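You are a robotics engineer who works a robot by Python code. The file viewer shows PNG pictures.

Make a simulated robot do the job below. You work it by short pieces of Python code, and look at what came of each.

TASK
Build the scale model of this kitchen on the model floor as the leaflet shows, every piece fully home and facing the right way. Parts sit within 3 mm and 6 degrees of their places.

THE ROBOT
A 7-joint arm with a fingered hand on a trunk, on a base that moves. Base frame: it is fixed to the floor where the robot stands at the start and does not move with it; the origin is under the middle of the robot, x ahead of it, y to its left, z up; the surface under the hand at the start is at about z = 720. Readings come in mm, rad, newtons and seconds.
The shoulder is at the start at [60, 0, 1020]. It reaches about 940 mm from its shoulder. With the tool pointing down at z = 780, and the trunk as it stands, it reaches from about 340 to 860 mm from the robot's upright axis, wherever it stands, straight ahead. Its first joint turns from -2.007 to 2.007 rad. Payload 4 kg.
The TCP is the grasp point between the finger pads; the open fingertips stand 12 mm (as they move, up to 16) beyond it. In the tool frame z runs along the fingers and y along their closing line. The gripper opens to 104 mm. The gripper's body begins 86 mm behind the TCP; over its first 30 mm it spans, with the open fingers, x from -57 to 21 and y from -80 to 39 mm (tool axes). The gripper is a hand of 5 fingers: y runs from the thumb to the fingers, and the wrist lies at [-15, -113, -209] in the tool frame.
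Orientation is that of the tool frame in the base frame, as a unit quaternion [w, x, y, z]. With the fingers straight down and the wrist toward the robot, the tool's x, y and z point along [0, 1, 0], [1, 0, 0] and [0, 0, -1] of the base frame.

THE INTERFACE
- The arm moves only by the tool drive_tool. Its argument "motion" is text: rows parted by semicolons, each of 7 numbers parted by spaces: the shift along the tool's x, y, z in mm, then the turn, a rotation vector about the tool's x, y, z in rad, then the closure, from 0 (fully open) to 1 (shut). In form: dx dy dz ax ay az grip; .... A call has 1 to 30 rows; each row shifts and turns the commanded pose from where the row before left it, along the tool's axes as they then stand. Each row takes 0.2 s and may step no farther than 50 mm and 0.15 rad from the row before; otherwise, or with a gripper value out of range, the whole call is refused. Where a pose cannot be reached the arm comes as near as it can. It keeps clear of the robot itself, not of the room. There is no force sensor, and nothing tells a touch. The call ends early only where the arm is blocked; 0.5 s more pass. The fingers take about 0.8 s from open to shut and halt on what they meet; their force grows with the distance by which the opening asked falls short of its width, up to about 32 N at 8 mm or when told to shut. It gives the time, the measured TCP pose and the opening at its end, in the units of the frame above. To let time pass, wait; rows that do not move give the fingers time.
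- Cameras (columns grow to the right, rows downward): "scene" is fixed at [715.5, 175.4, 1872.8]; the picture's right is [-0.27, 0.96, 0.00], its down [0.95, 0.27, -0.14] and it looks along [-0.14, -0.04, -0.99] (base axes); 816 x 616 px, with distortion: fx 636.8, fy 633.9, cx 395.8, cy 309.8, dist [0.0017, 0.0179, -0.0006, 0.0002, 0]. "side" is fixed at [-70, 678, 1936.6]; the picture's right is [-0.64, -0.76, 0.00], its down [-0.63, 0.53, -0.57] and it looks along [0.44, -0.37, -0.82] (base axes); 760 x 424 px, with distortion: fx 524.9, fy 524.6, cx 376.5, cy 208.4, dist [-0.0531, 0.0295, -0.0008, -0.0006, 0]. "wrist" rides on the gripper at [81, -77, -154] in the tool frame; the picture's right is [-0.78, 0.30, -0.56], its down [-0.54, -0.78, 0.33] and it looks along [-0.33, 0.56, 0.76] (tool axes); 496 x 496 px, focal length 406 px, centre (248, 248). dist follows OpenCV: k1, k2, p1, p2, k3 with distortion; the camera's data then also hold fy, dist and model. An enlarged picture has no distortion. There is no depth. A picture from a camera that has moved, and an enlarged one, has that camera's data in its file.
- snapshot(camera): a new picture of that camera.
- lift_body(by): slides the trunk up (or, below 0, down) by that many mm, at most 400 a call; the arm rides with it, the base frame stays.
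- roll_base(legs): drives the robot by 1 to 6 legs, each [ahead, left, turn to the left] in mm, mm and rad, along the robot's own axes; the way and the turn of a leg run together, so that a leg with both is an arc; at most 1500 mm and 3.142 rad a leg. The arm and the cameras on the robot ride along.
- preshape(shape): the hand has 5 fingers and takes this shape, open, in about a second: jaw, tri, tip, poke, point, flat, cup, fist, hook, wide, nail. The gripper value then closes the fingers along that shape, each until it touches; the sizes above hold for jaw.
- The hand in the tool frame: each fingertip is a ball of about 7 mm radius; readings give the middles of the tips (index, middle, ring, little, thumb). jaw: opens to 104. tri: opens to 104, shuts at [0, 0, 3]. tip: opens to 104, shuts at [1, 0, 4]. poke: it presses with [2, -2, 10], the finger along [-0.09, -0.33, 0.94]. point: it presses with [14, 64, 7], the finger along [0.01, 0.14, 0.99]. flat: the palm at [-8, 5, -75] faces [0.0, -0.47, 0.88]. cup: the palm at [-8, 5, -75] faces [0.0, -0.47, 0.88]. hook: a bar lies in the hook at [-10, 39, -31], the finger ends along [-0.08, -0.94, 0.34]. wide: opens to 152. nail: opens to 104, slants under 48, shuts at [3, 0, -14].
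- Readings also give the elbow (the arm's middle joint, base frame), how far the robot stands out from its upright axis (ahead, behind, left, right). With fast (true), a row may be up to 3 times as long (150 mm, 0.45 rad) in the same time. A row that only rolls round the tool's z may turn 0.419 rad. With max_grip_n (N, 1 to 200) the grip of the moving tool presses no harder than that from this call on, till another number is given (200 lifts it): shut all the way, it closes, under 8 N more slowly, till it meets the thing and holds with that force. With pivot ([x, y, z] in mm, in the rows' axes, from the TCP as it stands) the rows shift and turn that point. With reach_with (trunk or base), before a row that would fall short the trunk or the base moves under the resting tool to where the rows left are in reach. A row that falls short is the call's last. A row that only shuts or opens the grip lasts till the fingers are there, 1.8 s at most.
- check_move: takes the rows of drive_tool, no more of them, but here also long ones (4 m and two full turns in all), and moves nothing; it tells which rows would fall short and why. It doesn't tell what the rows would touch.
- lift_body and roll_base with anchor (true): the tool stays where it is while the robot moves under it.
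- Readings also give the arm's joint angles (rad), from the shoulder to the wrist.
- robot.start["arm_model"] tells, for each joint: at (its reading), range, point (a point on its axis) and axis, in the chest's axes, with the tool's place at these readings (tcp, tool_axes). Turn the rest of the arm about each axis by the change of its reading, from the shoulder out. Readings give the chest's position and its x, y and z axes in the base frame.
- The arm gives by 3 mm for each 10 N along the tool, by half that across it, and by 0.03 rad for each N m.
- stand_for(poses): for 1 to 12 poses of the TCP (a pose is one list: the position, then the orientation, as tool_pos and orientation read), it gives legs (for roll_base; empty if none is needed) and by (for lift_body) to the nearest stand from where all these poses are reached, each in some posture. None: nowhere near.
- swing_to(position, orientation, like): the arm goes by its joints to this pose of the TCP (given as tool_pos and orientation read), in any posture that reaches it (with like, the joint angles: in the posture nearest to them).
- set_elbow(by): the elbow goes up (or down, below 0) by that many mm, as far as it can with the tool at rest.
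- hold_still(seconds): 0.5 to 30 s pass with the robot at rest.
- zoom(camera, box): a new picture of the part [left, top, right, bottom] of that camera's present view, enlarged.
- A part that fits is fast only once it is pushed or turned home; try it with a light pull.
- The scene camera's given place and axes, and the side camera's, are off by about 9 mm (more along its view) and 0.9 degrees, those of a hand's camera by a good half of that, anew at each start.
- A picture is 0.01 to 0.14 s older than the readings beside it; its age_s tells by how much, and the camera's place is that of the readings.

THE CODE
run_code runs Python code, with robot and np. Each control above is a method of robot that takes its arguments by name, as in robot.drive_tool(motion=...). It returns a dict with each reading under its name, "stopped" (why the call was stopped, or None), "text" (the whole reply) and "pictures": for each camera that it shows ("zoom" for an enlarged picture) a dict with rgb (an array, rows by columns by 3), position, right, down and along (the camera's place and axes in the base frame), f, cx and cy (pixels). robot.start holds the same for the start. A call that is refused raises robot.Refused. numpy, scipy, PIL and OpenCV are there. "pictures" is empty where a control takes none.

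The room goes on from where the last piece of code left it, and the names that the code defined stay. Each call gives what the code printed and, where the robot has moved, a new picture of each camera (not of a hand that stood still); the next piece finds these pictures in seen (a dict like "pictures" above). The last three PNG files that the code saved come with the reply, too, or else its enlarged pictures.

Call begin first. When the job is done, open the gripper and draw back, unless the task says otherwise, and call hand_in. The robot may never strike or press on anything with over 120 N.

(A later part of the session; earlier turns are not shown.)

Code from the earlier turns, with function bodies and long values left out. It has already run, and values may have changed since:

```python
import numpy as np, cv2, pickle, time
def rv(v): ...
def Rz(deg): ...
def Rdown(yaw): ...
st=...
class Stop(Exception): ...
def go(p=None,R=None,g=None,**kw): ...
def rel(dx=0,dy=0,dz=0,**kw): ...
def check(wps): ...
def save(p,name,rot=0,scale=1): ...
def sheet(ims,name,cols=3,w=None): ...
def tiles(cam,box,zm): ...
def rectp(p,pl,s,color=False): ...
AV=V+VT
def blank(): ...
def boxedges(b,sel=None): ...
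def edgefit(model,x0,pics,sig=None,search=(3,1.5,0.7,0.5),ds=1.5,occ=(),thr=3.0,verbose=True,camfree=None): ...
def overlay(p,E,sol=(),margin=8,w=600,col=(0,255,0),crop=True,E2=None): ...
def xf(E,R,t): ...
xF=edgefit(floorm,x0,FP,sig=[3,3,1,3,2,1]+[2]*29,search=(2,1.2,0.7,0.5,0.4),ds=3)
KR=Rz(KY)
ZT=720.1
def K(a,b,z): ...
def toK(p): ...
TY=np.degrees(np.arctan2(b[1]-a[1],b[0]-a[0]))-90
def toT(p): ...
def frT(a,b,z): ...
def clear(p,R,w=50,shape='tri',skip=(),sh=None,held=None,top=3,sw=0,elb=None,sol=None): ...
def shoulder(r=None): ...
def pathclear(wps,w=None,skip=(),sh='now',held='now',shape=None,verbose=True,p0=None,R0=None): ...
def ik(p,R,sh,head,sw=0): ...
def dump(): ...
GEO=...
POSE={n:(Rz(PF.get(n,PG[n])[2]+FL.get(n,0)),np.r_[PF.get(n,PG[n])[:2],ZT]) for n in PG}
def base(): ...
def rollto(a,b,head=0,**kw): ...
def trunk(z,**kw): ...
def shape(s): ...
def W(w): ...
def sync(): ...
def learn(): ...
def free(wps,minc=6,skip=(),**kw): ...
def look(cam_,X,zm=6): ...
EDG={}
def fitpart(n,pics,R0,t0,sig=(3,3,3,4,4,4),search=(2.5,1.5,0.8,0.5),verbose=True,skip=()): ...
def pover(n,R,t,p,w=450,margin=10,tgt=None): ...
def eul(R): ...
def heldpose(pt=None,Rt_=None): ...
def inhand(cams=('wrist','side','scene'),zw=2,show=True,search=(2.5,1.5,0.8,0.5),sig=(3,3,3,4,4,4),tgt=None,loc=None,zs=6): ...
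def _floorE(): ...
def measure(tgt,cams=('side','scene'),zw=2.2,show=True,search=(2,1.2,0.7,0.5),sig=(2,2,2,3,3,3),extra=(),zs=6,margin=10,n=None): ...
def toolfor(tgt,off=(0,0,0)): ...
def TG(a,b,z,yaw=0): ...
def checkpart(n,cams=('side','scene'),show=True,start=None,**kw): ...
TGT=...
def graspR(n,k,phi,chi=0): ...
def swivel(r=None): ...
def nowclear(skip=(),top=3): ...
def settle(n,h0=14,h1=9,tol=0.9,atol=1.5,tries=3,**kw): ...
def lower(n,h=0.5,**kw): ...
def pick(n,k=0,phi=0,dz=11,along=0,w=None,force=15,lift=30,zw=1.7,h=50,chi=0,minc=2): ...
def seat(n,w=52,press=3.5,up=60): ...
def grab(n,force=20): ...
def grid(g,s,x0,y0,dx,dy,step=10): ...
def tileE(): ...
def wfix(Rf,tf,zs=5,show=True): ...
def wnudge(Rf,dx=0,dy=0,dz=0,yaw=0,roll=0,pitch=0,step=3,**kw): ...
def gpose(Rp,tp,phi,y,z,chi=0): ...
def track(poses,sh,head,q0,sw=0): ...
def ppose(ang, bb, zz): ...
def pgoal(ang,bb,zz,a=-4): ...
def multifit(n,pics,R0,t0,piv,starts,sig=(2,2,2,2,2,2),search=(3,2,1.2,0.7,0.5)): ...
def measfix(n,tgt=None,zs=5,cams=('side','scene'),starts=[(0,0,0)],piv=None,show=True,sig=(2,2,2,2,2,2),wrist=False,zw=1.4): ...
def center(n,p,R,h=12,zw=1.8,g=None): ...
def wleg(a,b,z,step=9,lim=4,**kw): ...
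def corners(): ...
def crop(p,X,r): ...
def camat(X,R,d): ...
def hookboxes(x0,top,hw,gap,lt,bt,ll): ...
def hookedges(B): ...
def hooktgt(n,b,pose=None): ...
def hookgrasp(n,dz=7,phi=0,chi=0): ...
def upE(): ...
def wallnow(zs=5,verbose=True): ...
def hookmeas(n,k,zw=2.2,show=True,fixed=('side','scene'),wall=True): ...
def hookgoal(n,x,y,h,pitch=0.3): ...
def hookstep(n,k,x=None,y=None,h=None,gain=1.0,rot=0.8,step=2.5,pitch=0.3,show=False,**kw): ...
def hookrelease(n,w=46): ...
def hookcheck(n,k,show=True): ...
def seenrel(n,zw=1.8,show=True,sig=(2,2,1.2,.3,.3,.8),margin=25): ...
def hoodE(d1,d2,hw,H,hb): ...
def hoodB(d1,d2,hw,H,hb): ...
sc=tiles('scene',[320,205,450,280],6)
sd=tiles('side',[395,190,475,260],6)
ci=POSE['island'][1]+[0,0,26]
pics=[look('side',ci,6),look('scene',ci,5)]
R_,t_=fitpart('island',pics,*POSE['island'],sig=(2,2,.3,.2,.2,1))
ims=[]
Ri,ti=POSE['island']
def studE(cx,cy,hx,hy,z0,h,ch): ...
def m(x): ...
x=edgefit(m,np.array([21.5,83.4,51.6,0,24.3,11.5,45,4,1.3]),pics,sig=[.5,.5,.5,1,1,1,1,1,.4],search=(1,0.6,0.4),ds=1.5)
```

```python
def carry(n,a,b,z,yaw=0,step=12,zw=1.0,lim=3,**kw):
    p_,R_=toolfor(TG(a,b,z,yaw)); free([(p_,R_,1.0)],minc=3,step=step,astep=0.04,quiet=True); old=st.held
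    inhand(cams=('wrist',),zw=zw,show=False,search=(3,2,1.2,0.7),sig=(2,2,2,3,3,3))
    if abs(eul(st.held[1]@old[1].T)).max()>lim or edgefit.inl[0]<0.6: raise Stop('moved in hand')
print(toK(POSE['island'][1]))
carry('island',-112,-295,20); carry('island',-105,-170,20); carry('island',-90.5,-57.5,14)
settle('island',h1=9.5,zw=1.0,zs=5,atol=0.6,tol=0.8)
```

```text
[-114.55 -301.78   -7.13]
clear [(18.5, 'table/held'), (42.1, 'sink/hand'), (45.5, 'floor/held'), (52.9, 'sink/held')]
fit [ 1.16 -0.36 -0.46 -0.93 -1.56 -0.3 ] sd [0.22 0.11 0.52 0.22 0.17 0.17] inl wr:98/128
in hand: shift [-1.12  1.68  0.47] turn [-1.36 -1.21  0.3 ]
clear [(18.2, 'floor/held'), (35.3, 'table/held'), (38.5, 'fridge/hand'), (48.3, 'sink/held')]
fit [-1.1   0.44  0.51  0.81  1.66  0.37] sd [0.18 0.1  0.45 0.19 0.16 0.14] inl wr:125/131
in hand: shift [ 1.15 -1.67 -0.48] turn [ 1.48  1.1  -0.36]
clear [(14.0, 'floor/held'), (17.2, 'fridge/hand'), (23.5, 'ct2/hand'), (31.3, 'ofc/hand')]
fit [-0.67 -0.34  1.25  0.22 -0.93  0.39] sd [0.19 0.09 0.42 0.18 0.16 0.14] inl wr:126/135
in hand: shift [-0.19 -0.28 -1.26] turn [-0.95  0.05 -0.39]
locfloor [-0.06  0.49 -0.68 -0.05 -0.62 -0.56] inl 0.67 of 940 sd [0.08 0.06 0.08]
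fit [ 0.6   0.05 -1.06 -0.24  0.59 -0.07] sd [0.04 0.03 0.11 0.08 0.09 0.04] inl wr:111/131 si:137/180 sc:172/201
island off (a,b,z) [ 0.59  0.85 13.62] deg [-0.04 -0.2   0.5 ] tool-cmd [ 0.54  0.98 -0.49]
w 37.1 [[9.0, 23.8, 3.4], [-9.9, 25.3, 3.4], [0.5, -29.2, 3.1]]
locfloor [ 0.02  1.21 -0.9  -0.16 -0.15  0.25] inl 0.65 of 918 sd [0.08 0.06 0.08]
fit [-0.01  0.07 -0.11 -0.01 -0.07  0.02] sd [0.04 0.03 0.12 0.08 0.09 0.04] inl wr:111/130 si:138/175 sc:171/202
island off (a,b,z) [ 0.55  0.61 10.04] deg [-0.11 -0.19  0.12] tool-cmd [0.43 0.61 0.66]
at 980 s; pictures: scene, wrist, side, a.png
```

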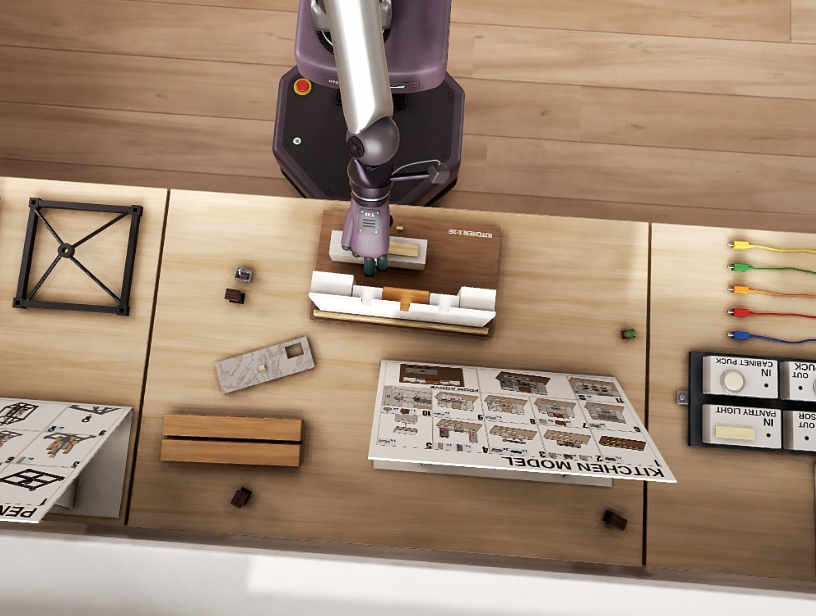

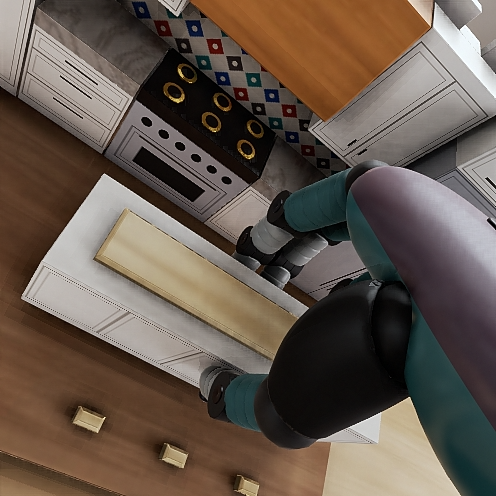

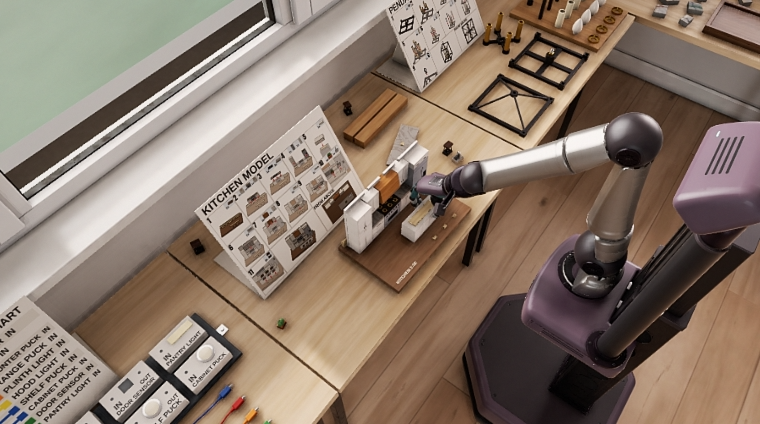

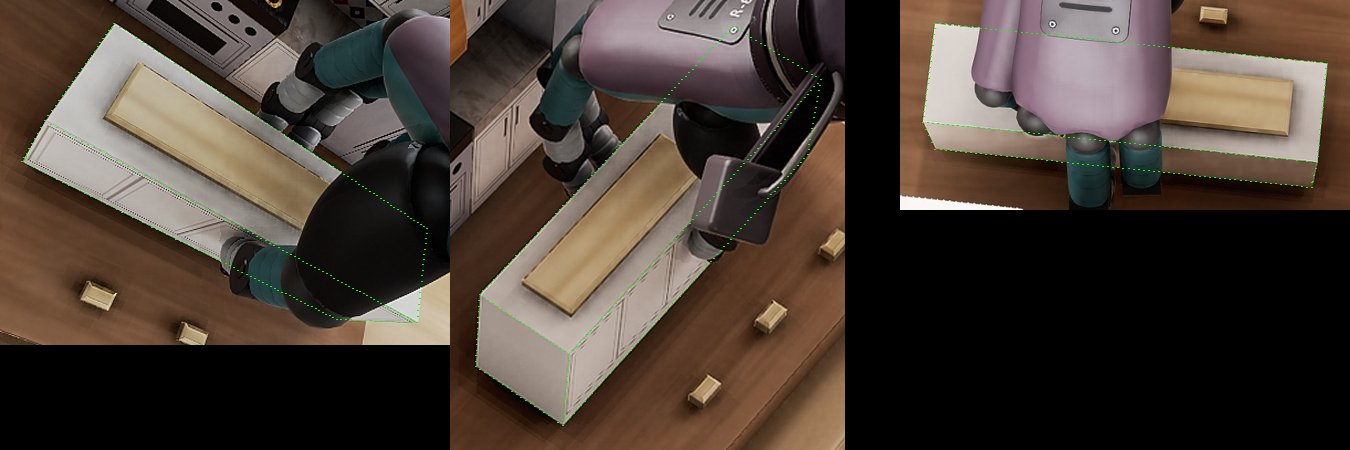

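```python
lower('island',h=0,zw=1.0,zs=5,show=False)
if measure.e[2]<2.2:
    seat('island',w=56,press=2.5,up=45)
    free([(st.p+KR@[-30,-30,20],st.R,st.g),(frT(560,-260,880),Rdown(TY),st.g)],minc=5,quiet=True)
    checkpart('island',sig=(1.5,1.5,1.5,1,1,1))
else: blank()
```

```text
locfloor [ 0.14 -0.2   0.14 -0.36 -1.27 -0.98] inl 0.70 of 844 sd [0.07 0.06 0.08]
fit [ 0.06 -0.13  0.11  0.1   0.1   0.11] sd [0.04 0.03 0.12 0.08 0.09 0.04] inl wr:110/131 si:149/179 sc:169/201
island off (a,b,z) [-0.36  0.17  0.31] deg [-0.04 -0.05  0.05] tool-cmd [-0.45  0.37  0.2 ]
clear [(4.4, 'island/hand'), (13.6, 'ct2/hand'), (14.8, 'cabA/hand'), (17.5, 'fridge/hand')]
clear [(2.4, 'ofc/hand'), (4.8, 'fridge/hand'), (26.9, 'island/hand'), (33.1, 'wall/hand')]
Traceback (most recent call last):
  File "code191", line 4, in <module>
    free([(st.p+KR@[-30,-30,20],st.R,st.g),(frT(560,-260,880),Rdown(TY),st.g)],minc=5,quiet=True)
    ~~~~^^^^^^^^^^^^^^^^^^^^^^^^^^^^^^^^^^^^^^^^^^^^^^^^^^^^^^^^^^^^^^^^^^^^^^^^^^^^^^^^^^^^^^^^^
Stop: too near: [(2.4, 'ofc/hand'), (4.8, 'fridge/hand'), (26.9, 'island/hand'), (33.1, 'wall/hand')]
at 986 s; pictures: scene, wrist, side, 1742_zoom.png, 1743_zoom.png, 1744_zoom.png
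```

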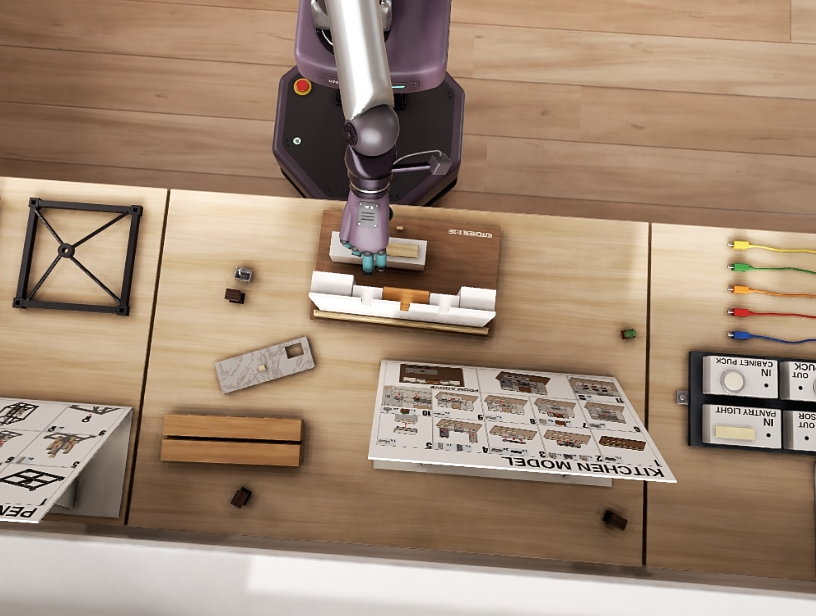

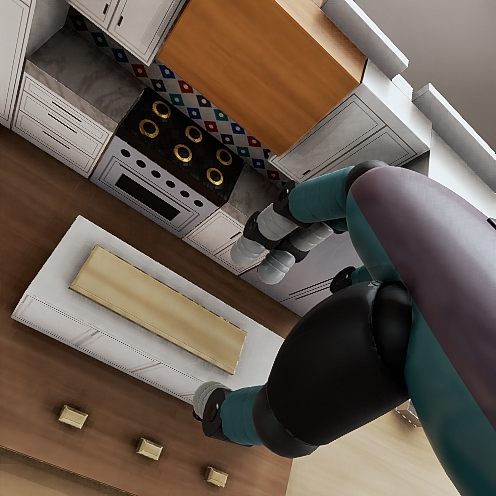

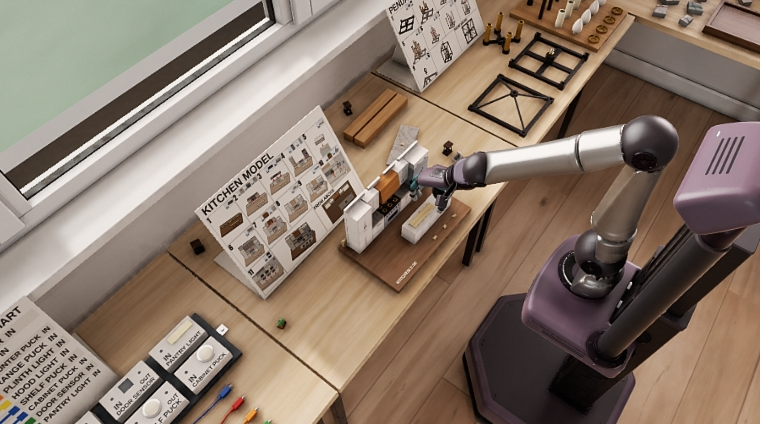

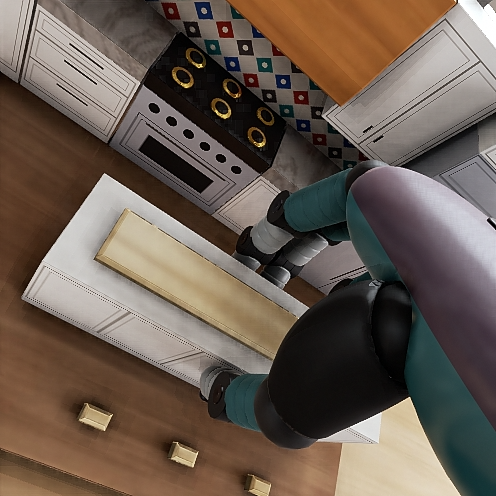

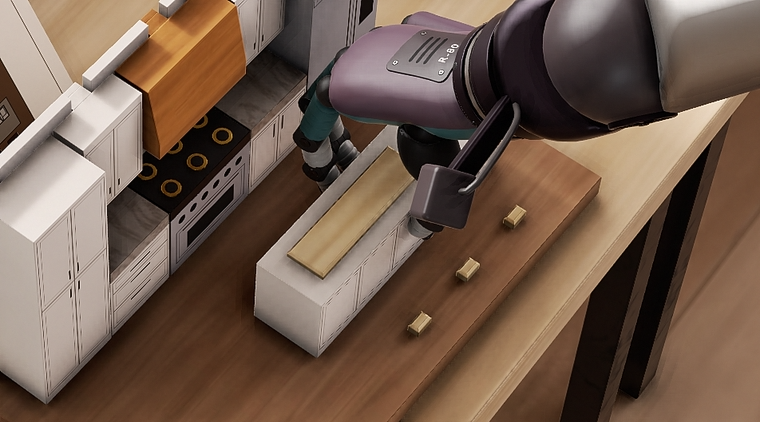

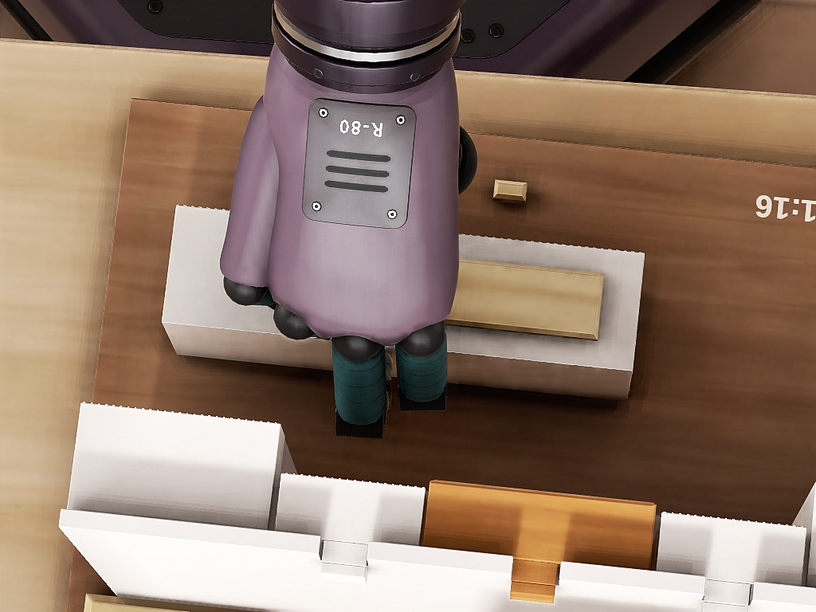

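```python
free([(st.p+KR@[-20,-20,30],st.R,st.g),(frT(470,-260,880),Rdown(TY),st.g)],minc=10,quiet=True)
checkpart('island',sig=(1.5,1.5,1.5,1,1,1)); POSE['island']=TGT['island']; dump()
ct=POSE['itop'][1]+[0,0,5]
IP=[look('scene',ct,5.5),look('side',ct,6)]
free([(frT(560,-270,900),Rdown(TY),st.g)],minc=10,quiet=True)
IP.append(look('wrist',ct,1.9))
Ri,ti=POSE['itop']; print(toT(ti),np.degrees(np.arctan2(Ri[1,0],Ri[0,0])))
Ri,ti=fitpart('itop',IP[:2],Ri,ti,sig=(2,2,.3,.2,.2,1)); POSE['itop']=(Ri,ti)
g,_=rectp(IP[0],(ti+Ri@[35,92,8.6],-Ri[:,1],-Ri[:,0],184,70),7,True); save(grid(g,7,92,35,-1,-1,5),'b.png'); save(IP[2],'c.png')
```

```text
clear [(18.0, 'fridge/hand'), (19.0, 'ofc/hand'), (29.0, 'island/hand'), (32.3, 'up1/hand')]
fit [-0.32  0.08  0.41 -0.15  0.11  0.04] sd [0.03 0.04 0.08 0.07 0.07 0.03] inl si:279/306 sc:216/255
island off [-0.36  0.08  0.41] deg [-0.13  0.13  0.04]
island T [475.57 -31.14 738.51] yaw 10.4 tilt 0.2
clear [(116.9, 'sink/hand'), (116.9, 'stool1/hand'), (119.7, 'ofc/hand'), (122.4, 'fridge/hand')]
[ 691.63 -221.81  720.1 ] -147.08491217854902
fit [-0.01 -0.03 -0.12 -0.06  0.06 -0.  ] sd [0.04 0.04 0.13 0.1  0.16 0.04] inl sc:191/250 si:118/130
at 989 s; pictures: scene, wrist, side, a.png, b.png, c.png
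```

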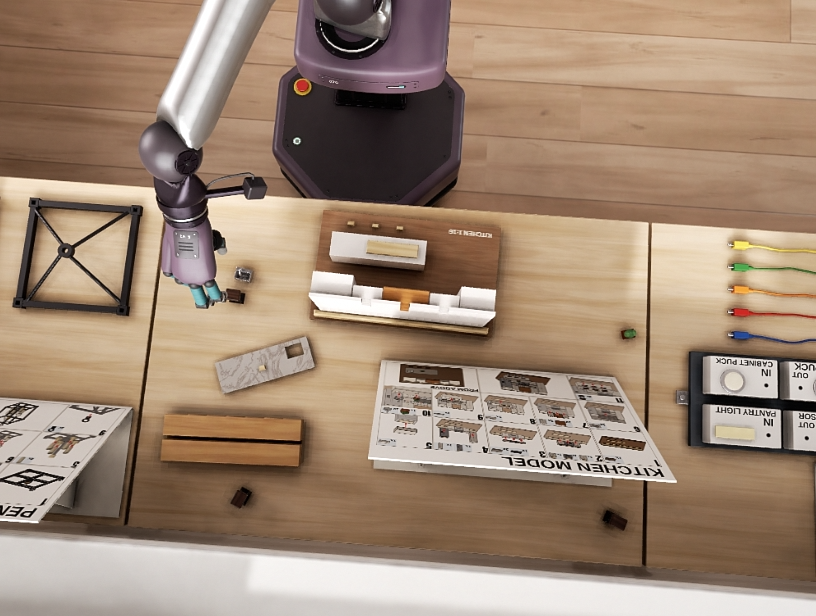

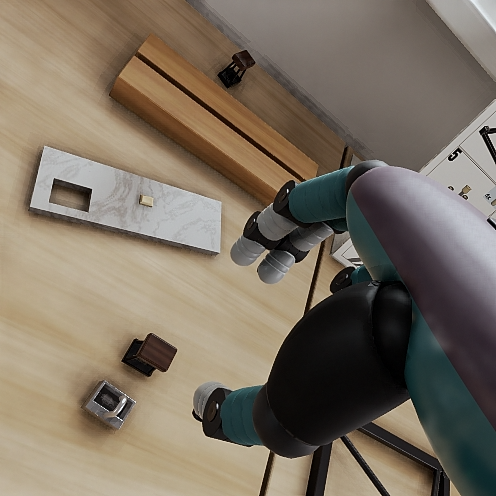

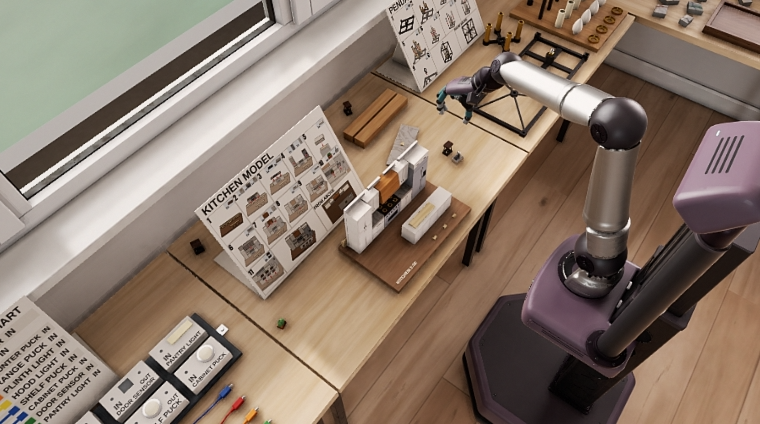

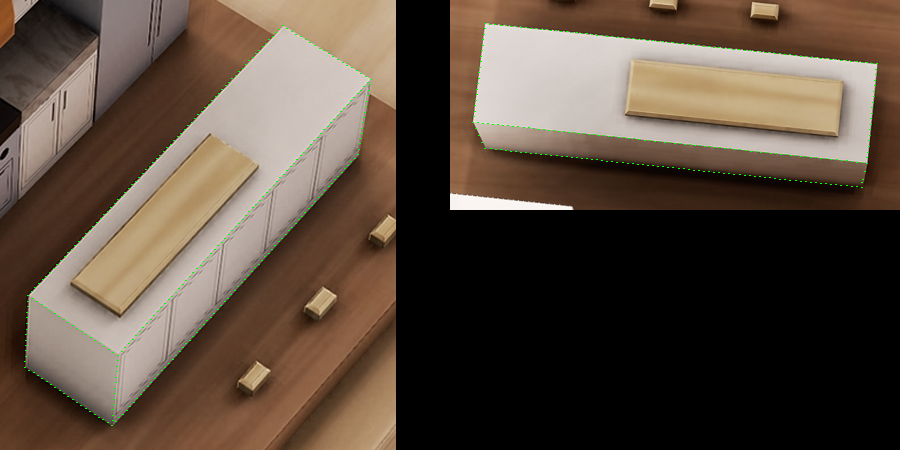

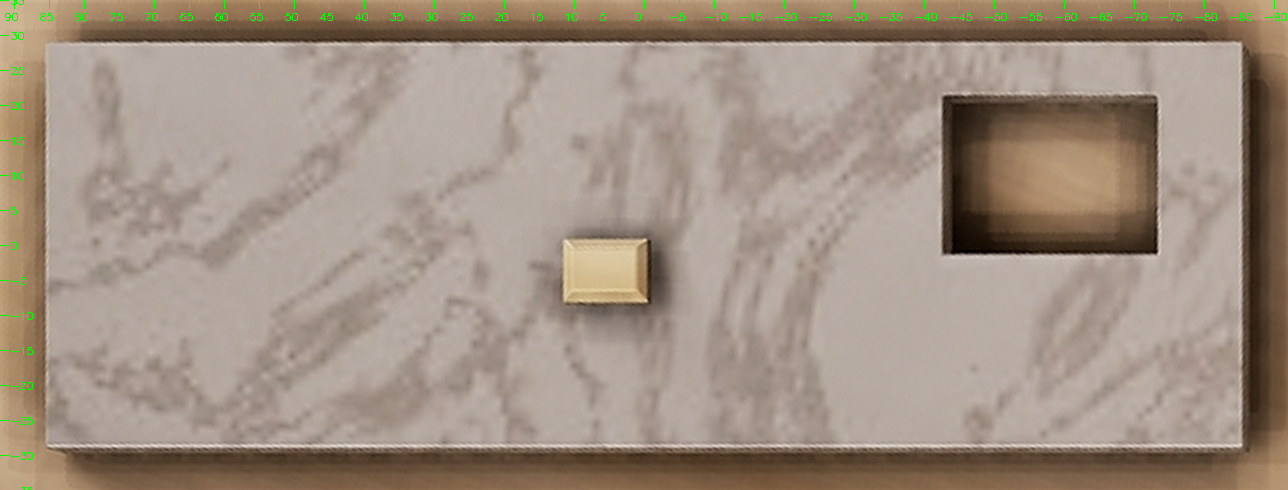

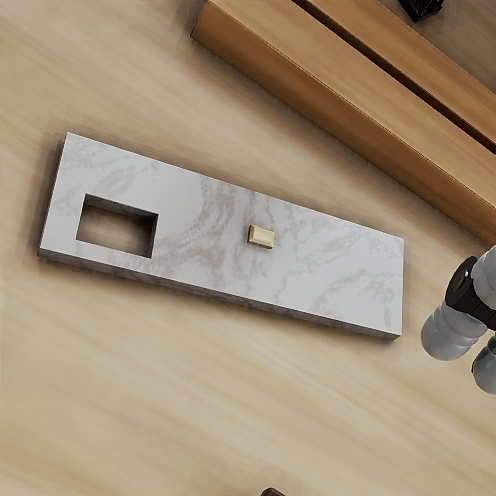

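```python
top=[-29,29,-85.5,85.5,0,8.6]
E_=list(boxedges(top))+list(boxedges([-1.2,21.4,-73.2,-42.6,0,8.6],'top'))
EDG['itop']=np.array(E_,float); GEO['itop']=[top]
TGT['itop']=TG(-97.0-0.2,-57.4,51.7)
rollto(60,-190); trunk(900,anchor=True)
Pm=frT(685,-235,ZT+12)
for y0,y1 in[(33,113),(-67,10)]:
    Q=ik(Pm,Rdown(y0),shoulder(),base()[1],0); Q=[q_ for q_ in Q if q_[5]>0]
    print(y0,y1,track([(Pm,Rdown(y)) for y in np.linspace(y0,y1,5)],shoulder(),base()[1],Q[0]).round(2))
r=check([(Pm+[0,0,50],Rdown(33),0.3),(Pm,Rdown(33),0.3),(Pm,Rdown(113),0.3),(Pm+[0,0,50],Rdown(113),0.3),(Pm+[0,0,50],Rdown(23),0.3),(Pm+[0,0,50],Rdown(-67),0.3),(Pm,Rdown(-67),0.3)])
for y in(33,70,113,-67,-30,10): print(y,clear(Pm,Rdown(y),72,sh=shoulder(),skip=('itop','table')))
blank()
```

```text
base (array([  60.08, -187.08]), np.float64(-0.08660069880871824)) tcpT [ 625.54 -349.45  900.5 ] yawT -0.3
chest [101.4, -173.3, 898.7] tcp [ 685.9 -207.8  900.5]
33 113 [[ 0.21  0.66 -0.    1.65  0.91  0.42 -1.34]
 [ 0.26  0.72 -0.    1.52  0.88  0.7  -1.61]
 [ 0.28  0.81 -0.    1.36  0.79  0.97 -1.8 ]
 [ 0.27  0.91 -0.    1.17  0.69  1.23 -1.98]
 [ 0.25  1.02 -0.    0.96  0.58  1.48 -2.16]]
-67 10 [[-0.12  0.79  0.    1.41 -0.77  1.05  1.94]
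 [-0.1   0.71  0.    1.56 -0.88  0.79  1.75]
 [-0.04  0.65  0.    1.67 -0.96  0.53  1.53]
 [ 0.03  0.61  0.    1.73 -0.84  0.27  1.1 ]
 [ 0.12  0.61  0.    1.73  0.29  0.16 -0.35]]
every row is in reach
fingertips at the last pose, as now bent (base frame): [[741.0, -112.0, 729.0], [725.0, -119.0, 729.0], [693.0, -87.0, 789.0], [683.0, -90.0, 795.0], [705.0, -50.0, 730.0]]
33 [(29.7, 'ofc/hand'), (29.7, 'wall/hand'), (35.1, 'fridge/hand')]
70 [(45.9, 'rack/hand'), (62.5, 'stool1/hand'), (100.7, 'floor/hand')]
113 [(55.8, 'rack/hand'), (68.9, 'floor/hand'), (92.3, 'wall/hand')]
-67 [(25.2, 'wall/arm'), (36.8, 'ofc/hand'), (43.1, 'fridge/hand')]
-30 [(11.6, 'wall/hand'), (20.7, 'ofc/hand'), (33.4, 'fridge/hand')]
10 [(-1.2, 'wall/hand'), (4.4, 'ofc/hand'), (13.5, 'fridge/hand')]
at 992 s; pictures: scene, wrist, side
```

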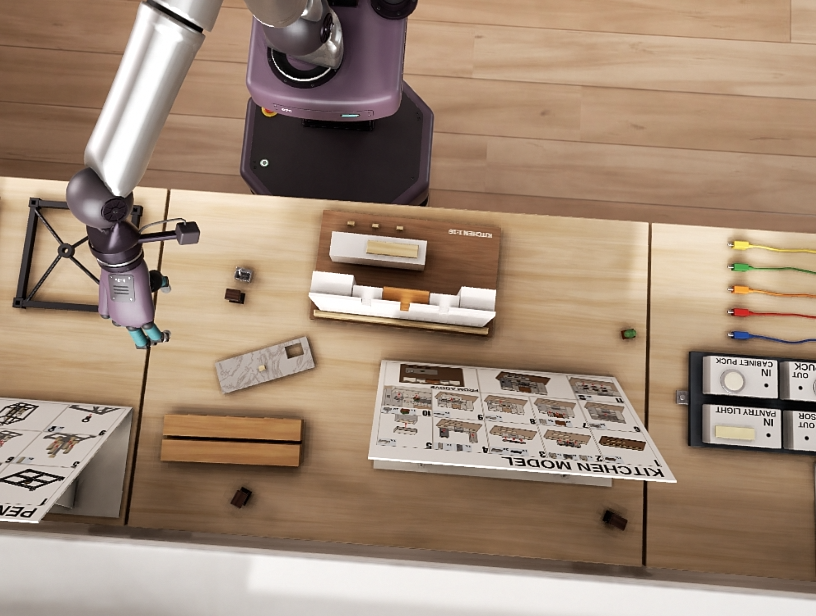

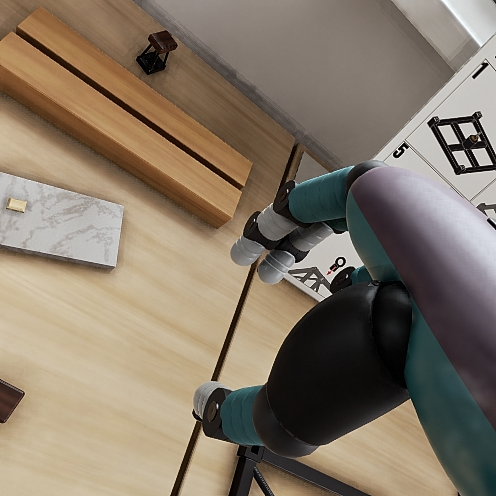

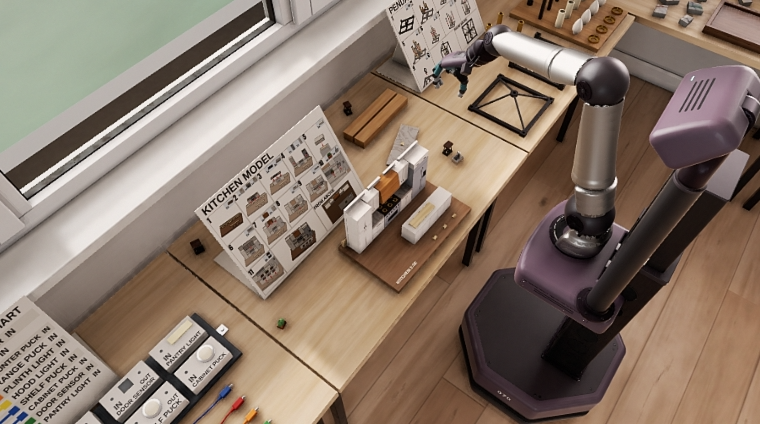

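```python
Pm=frT(689,-320,ZT+12)
for y in(33,70,113,-67,-30,10): print(y,clear(Pm,Rdown(y),72,sh=shoulder(),skip=('itop','table')))
Ri,ti=POSE['itop']; Rg_=graspR('itop',180,0); pg=np.r_[(ti+Ri@[0,2.5,0])[:2],ZT+12]
print(clear(pg,Rg_,72,sh=shoulder(),skip=('itop','table')),clear(pg+[0,0,45],Rg_,72,sh=shoulder(),skip=('itop','table')))
free([(frT(690,-270,830),Rg_,W(70)),(pg+[0,0,45],Rg_,W(70))],minc=10,quiet=True); free([(pg+[0,0,14],Rg_,W(70))],minc=1,step=15); print(nowclear())
err=seenrel('itop',zw=1.1,sig=(2,2,1.2,.3,.3,.8),margin=10); print(np.array(st.r['fingertips']).tolist())
```

```text
33 [(37.8, 'rack/hand'), (61.1, 'stool1/hand'), (107.4, 'sink/hand')]
70 [(44.5, 'rack/hand'), (85.5, 'stool1/hand'), (133.3, 'sink/hand')]
113 [(54.4, 'rack/hand'), (78.2, 'stool1/hand'), (121.2, 'sink/hand')]
-67 [(65.8, 'stool1/hand'), (66.4, 'wall/arm'), (75.4, 'ofc/arm')]
-30 [(52.2, 'rack/hand'), (61.6, 'stool1/hand'), (88.1, 'wall/hand')]
10 [(38.5, 'rack/hand'), (53.4, 'stool1/hand'), (77.6, 'wall/hand')]
[(18.2, 'wall/hand'), (18.7, 'ofc/hand'), (25.3, 'fridge/hand')] [(33.5, 'wall/hand'), (42.0, 'ofc/hand'), (46.6, 'rack/hand')]
clear [(33.5, 'wall/hand'), (39.4, 'itop/hand'), (42.0, 'ofc/hand'), (55.9, 'rack/hand')]
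clear [(11.8, 'itop/hand'), (15.0, 'table/hand'), (19.0, 'wall/hand'), (36.8, 'ofc/hand')]
 t=995 pos [723.3 -71.2 746.1] err [-1.1  -0.29  0.  ] aerr [ 0.2  -0.11  0.01] yaw 32.9 w 68.2 q [ 0.28  0.64  0.13  1.64  0.7   0.39 -1.15] 
[(10.4, 'itop/hand'), (15.1, 'table/hand'), (19.6, 'wall/hand')]
fit [ 1.14  0.77 -0.58 -0.07  0.15 -0.04] sd [0.12 0.1  0.34 0.23 0.22 0.1 ] inl wr:192/197
hand error relative to part [-1.07 -1.61 -0.15] part yaw diff -0.0
[[9.4, 41.7, 4.5], [-9.0, 41.6, 4.2], [-25.3, -6.7, -55.8], [-36.1, -8.1, -61.1], [-0.7, -42.5, 3.1]]
at 995 s; pictures: scene, wrist, side, a.png
```

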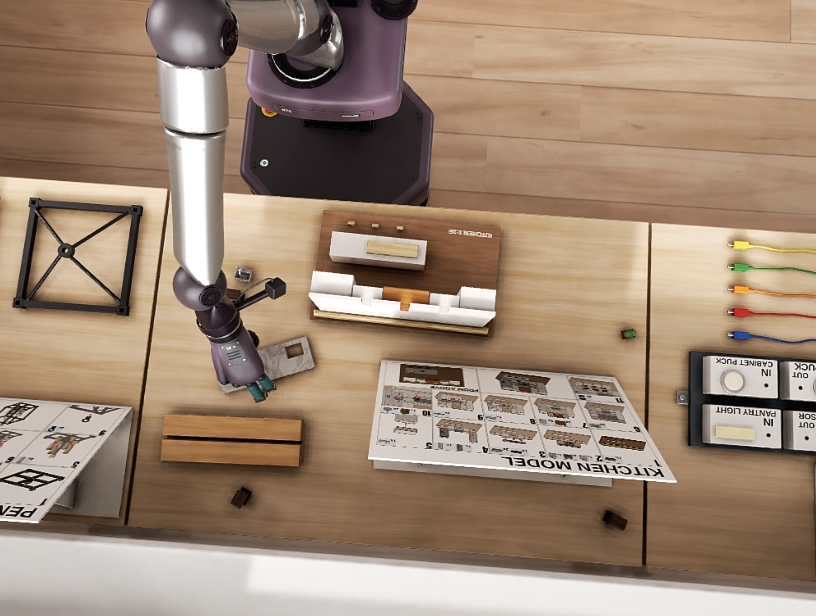

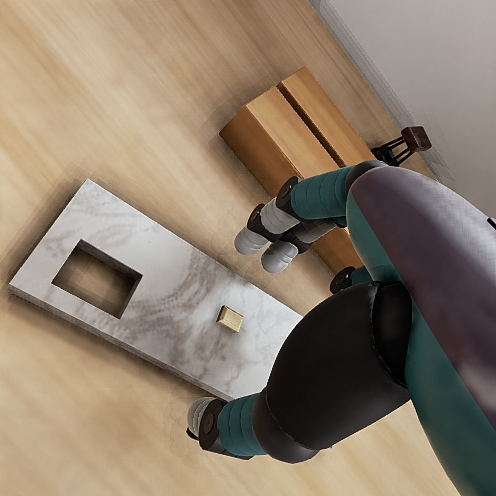

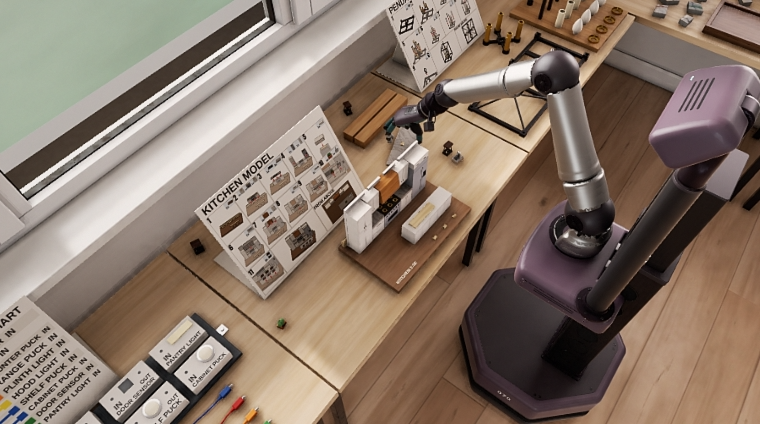

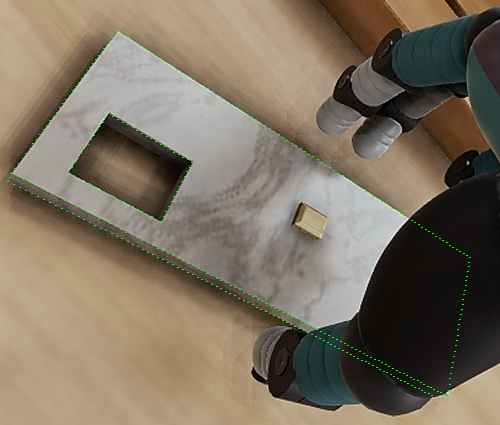

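```python
Rg_=Rg_@rv([np.radians(-1),0,0]); pg2=pg-0.7*err*[1,1,0]-[0,0,1.4]
go(pg2,Rg_,g=W(67),step=5); print(np.array(st.r['fingertips'])[[0,1,4]].tolist())
grab('itop',10); rel(dz=7,step=3.5,quiet=True); learn()
def itopstate(cams=('wrist',),show=False,sig=(2,2,2,3,3,3)):
    inhand(cams=cams,zw=1.05,search=(3,2,1.2,0.7,0.5),sig=sig,show=show); Rh,th=st.held[1:]; 
    print('   top face below fingertip middles by',[round(float(-(th+Rh@[x_,2.5,8.6])[2]+3.8),1) for x_ in(-29,29)],'tilt',eul(POSE['itop'][0]@Rz(-np.degrees(np.arctan2(POSE['itop'][0][1,0],POSE['itop'][0][0,0])))).round(1),'w',st.r['gripper_width'],'zb %.1f'%(POSE['itop'][1][2]-ZT))
itopstate(); st.r=robot.hold_still(seconds=2); itopstate(show=True)
```

```text
t=996 pos [725.1 -69.2 732. ] err [-0.05  0.58  1.3 ] aerr [-0.15  0.36  0.01] yaw 32.9 w 67.4 q [ 0.3   0.67  0.17  1.64  0.72  0.35 -1.19] 
[[8.5, 41.2, 3.8], [-10.1, 42.0, 3.8], [-0.3, -42.1, 3.3]]
grip w 55.2 [[8.8, 33.1, 4.1], [-8.7, 33.6, 4.1], [0.5, -38.3, 3.4]]
fit [ 0.16  1.32  0.58  0.99 -0.06  0.52] sd [0.16 0.13 0.44 0.37 0.31 0.14] inl wr:174/178
in hand: shift [ 1.08  0.9  -0.57] turn [-0.6   0.81 -0.5 ]
   top face below fingertip middles by [0.8, 0.9] tilt [ 0.9 -0.3  0. ] w 52.1 zb 4.3
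fit [ 0.03  0.04 -0.02 -0.02 -0.09 -0.02] sd [0.16 0.13 0.44 0.37 0.31 0.14] inl wr:175/178
in hand: shift [0.01 0.05 0.02] turn [-0.06 -0.07  0.02]
   top face below fingertip middles by [0.8, 0.8] tilt [ 0.9 -0.4  0. ] w 52.1 zb 4.4
at 1000 s; pictures: scene, wrist, side, a.png
```

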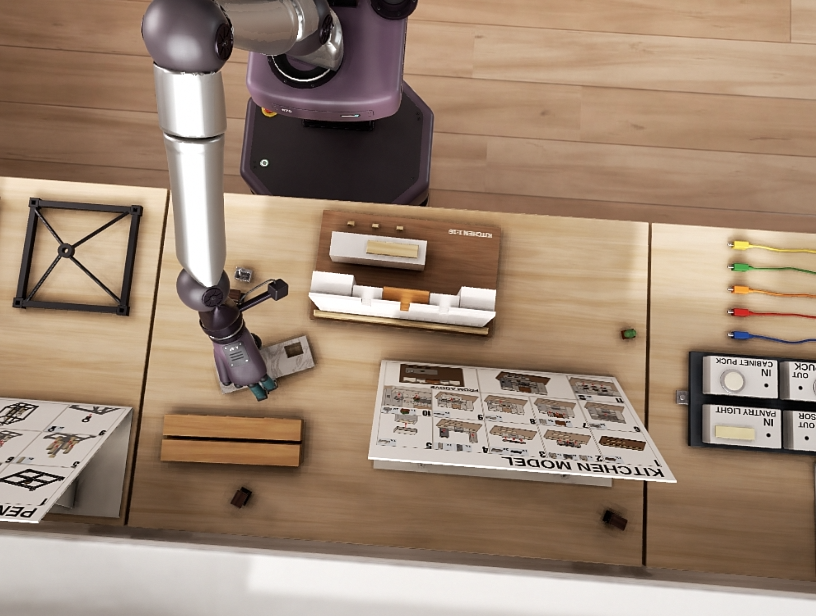

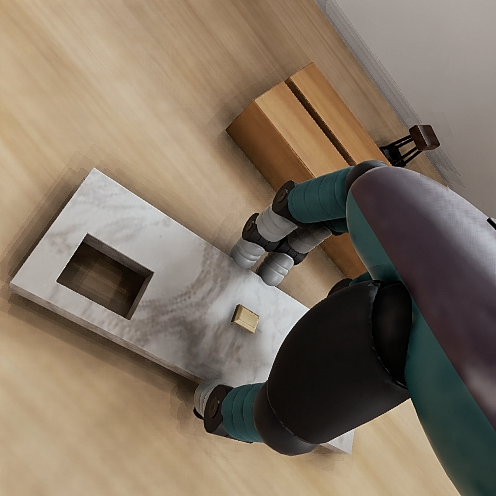

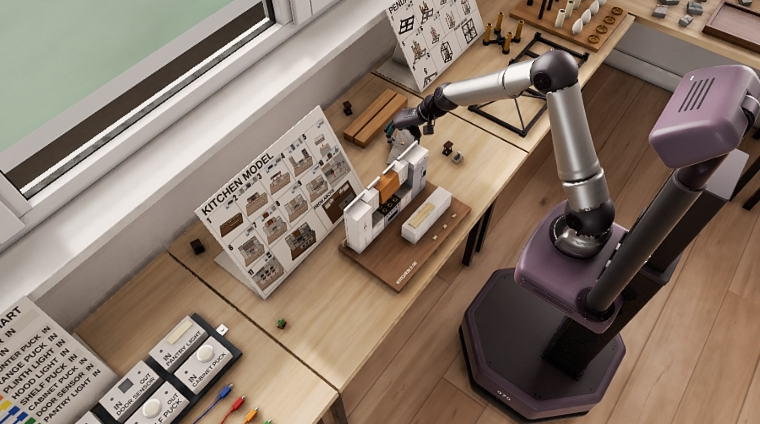

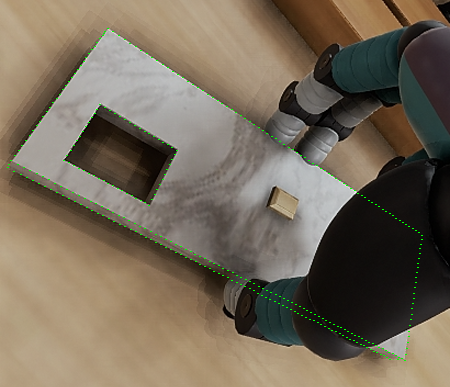

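```python
def itopgo(a,b,yaw,z,step=9,astep=0.05):
    p_,R_=toolfor((Rz(yaw),frT(a,b,ZT+z))); c=pathclear([(p_,R_,1.0)],skip=('table',))
    if c[0][0]<4: raise Stop('near')
    go(p_,R_,step=step,astep=astep,quiet=True); learn(); itopstate()
itopgo(689,-320,213,6); itopgo(689,-320,253,6); itopgo(689,-320,293,6); print(np.array(st.r['joint angles']))
blank()
```

```text
clear [(25.7, 'wall/hand'), (26.7, 'ofc/hand'), (33.8, 'fridge/hand'), (38.0, 'floor/held')]
fit [-0.16  0.34 -0.18  0.17 -0.19 -0.65] sd [0.16 0.12 0.45 0.38 0.32 0.14] inl wr:177/179
in hand: shift [0.37 0.06 0.18] turn [-0.24  0.04  0.65]
   top face below fingertip middles by [0.7, 0.5] tilt [ 0.4 -0.3  0. ] w 51.9 zb 6.2
clear [(14.2, 'rack/held'), (19.9, 'stool1/held'), (44.2, 'rack/hand'), (64.6, 'sink/held')]
Traceback (most recent call last):
  File "code196", line 5, in <module>
    itopgo(689,-320,213,6); itopgo(689,-320,253,6); itopgo(689,-320,293,6); print(np.array(st.r['joint angles']))
                            ~~~~~~^^^^^^^^^^^^^^^^
  File "code196", line 4, in itopgo
    go(p_,R_,step=step,astep=astep,quiet=True); learn(); itopstate()
    ~~^^^^^^^^^^^^^^^^^^^^^^^^^^^^^^^^^^^^^^^^
Stop: part lost, w=42.4
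at 1006 s; pictures: scene, wrist, side, 1774_zoom.png
```

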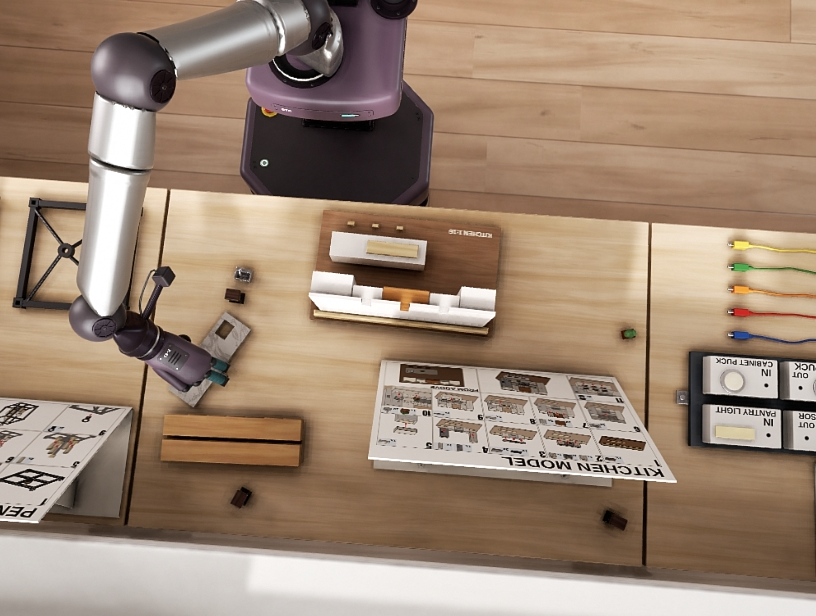

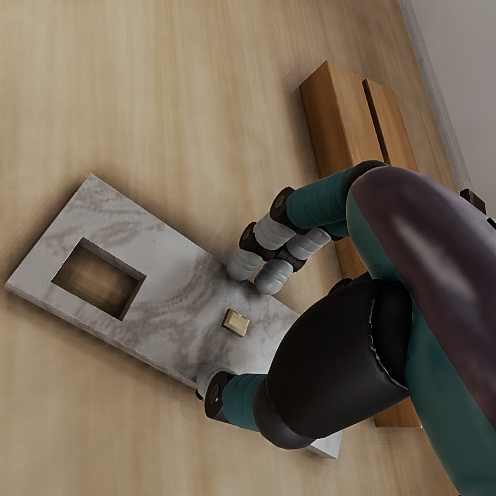

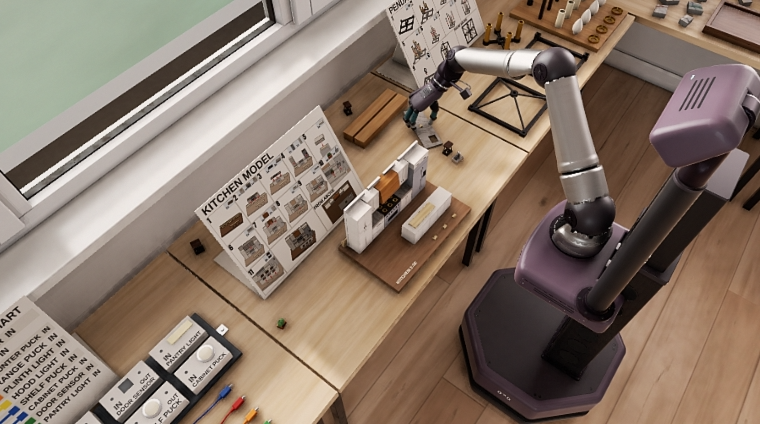

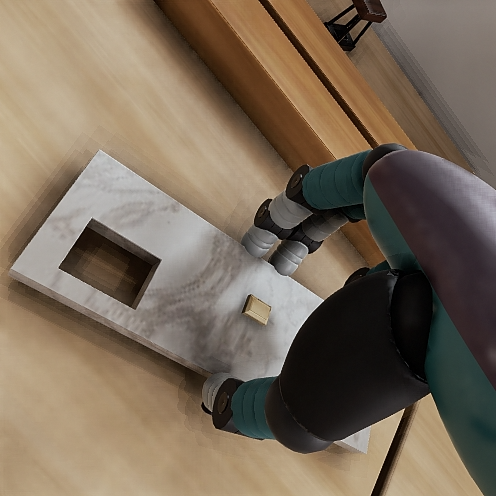

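```python
R0,t0=heldpose(); st.held=None; sync(); st.g=1.0
rel(dz=14,step=5,quiet=True); go(g=W(70),quiet=True); rel(dz=15,quiet=True); learn()
def finditop(R0,t0,cams=('side','scene'),wrist=True,yaws=(0,-3,3,-6,6),show=True):
    c=t0+[0,0,5]; pics=[look(k,c,5) for k in cams]+([look('wrist',c,1.05)] if wrist else []); best=None
    for y in yaws:
        R,t=fitpart('itop',pics,Rz(y)@R0,t0,sig=(5,5,.3,.2,.2,4),search=(5,3,2,1.2,0.7),verbose=False); sc=np.mean(edgefit.inl)
        if best is None or sc>best[0]: best=(sc,R,t,np.round(edgefit.inl,2))
        if sc>0.8: break
    POSE['itop']=best[1:3]; print(best[3],toT(best[2]),'yaw %.1f'%np.degrees(np.arctan2(best[1][1,0],best[1][0,0])))
    if show: sheet([pover('itop',*POSE['itop'],p_) for p_ in pics],'a.png')
finditop(Rz(np.degrees(np.arctan2(R0[1,0],R0[0,0]))),np.r_[t0[:2],ZT])
```

```text
[0.87 0.89 0.62] [ 690.09 -321.97  720.09] yaw -106.5
at 1009 s; pictures: scene, wrist, side, a.png
```

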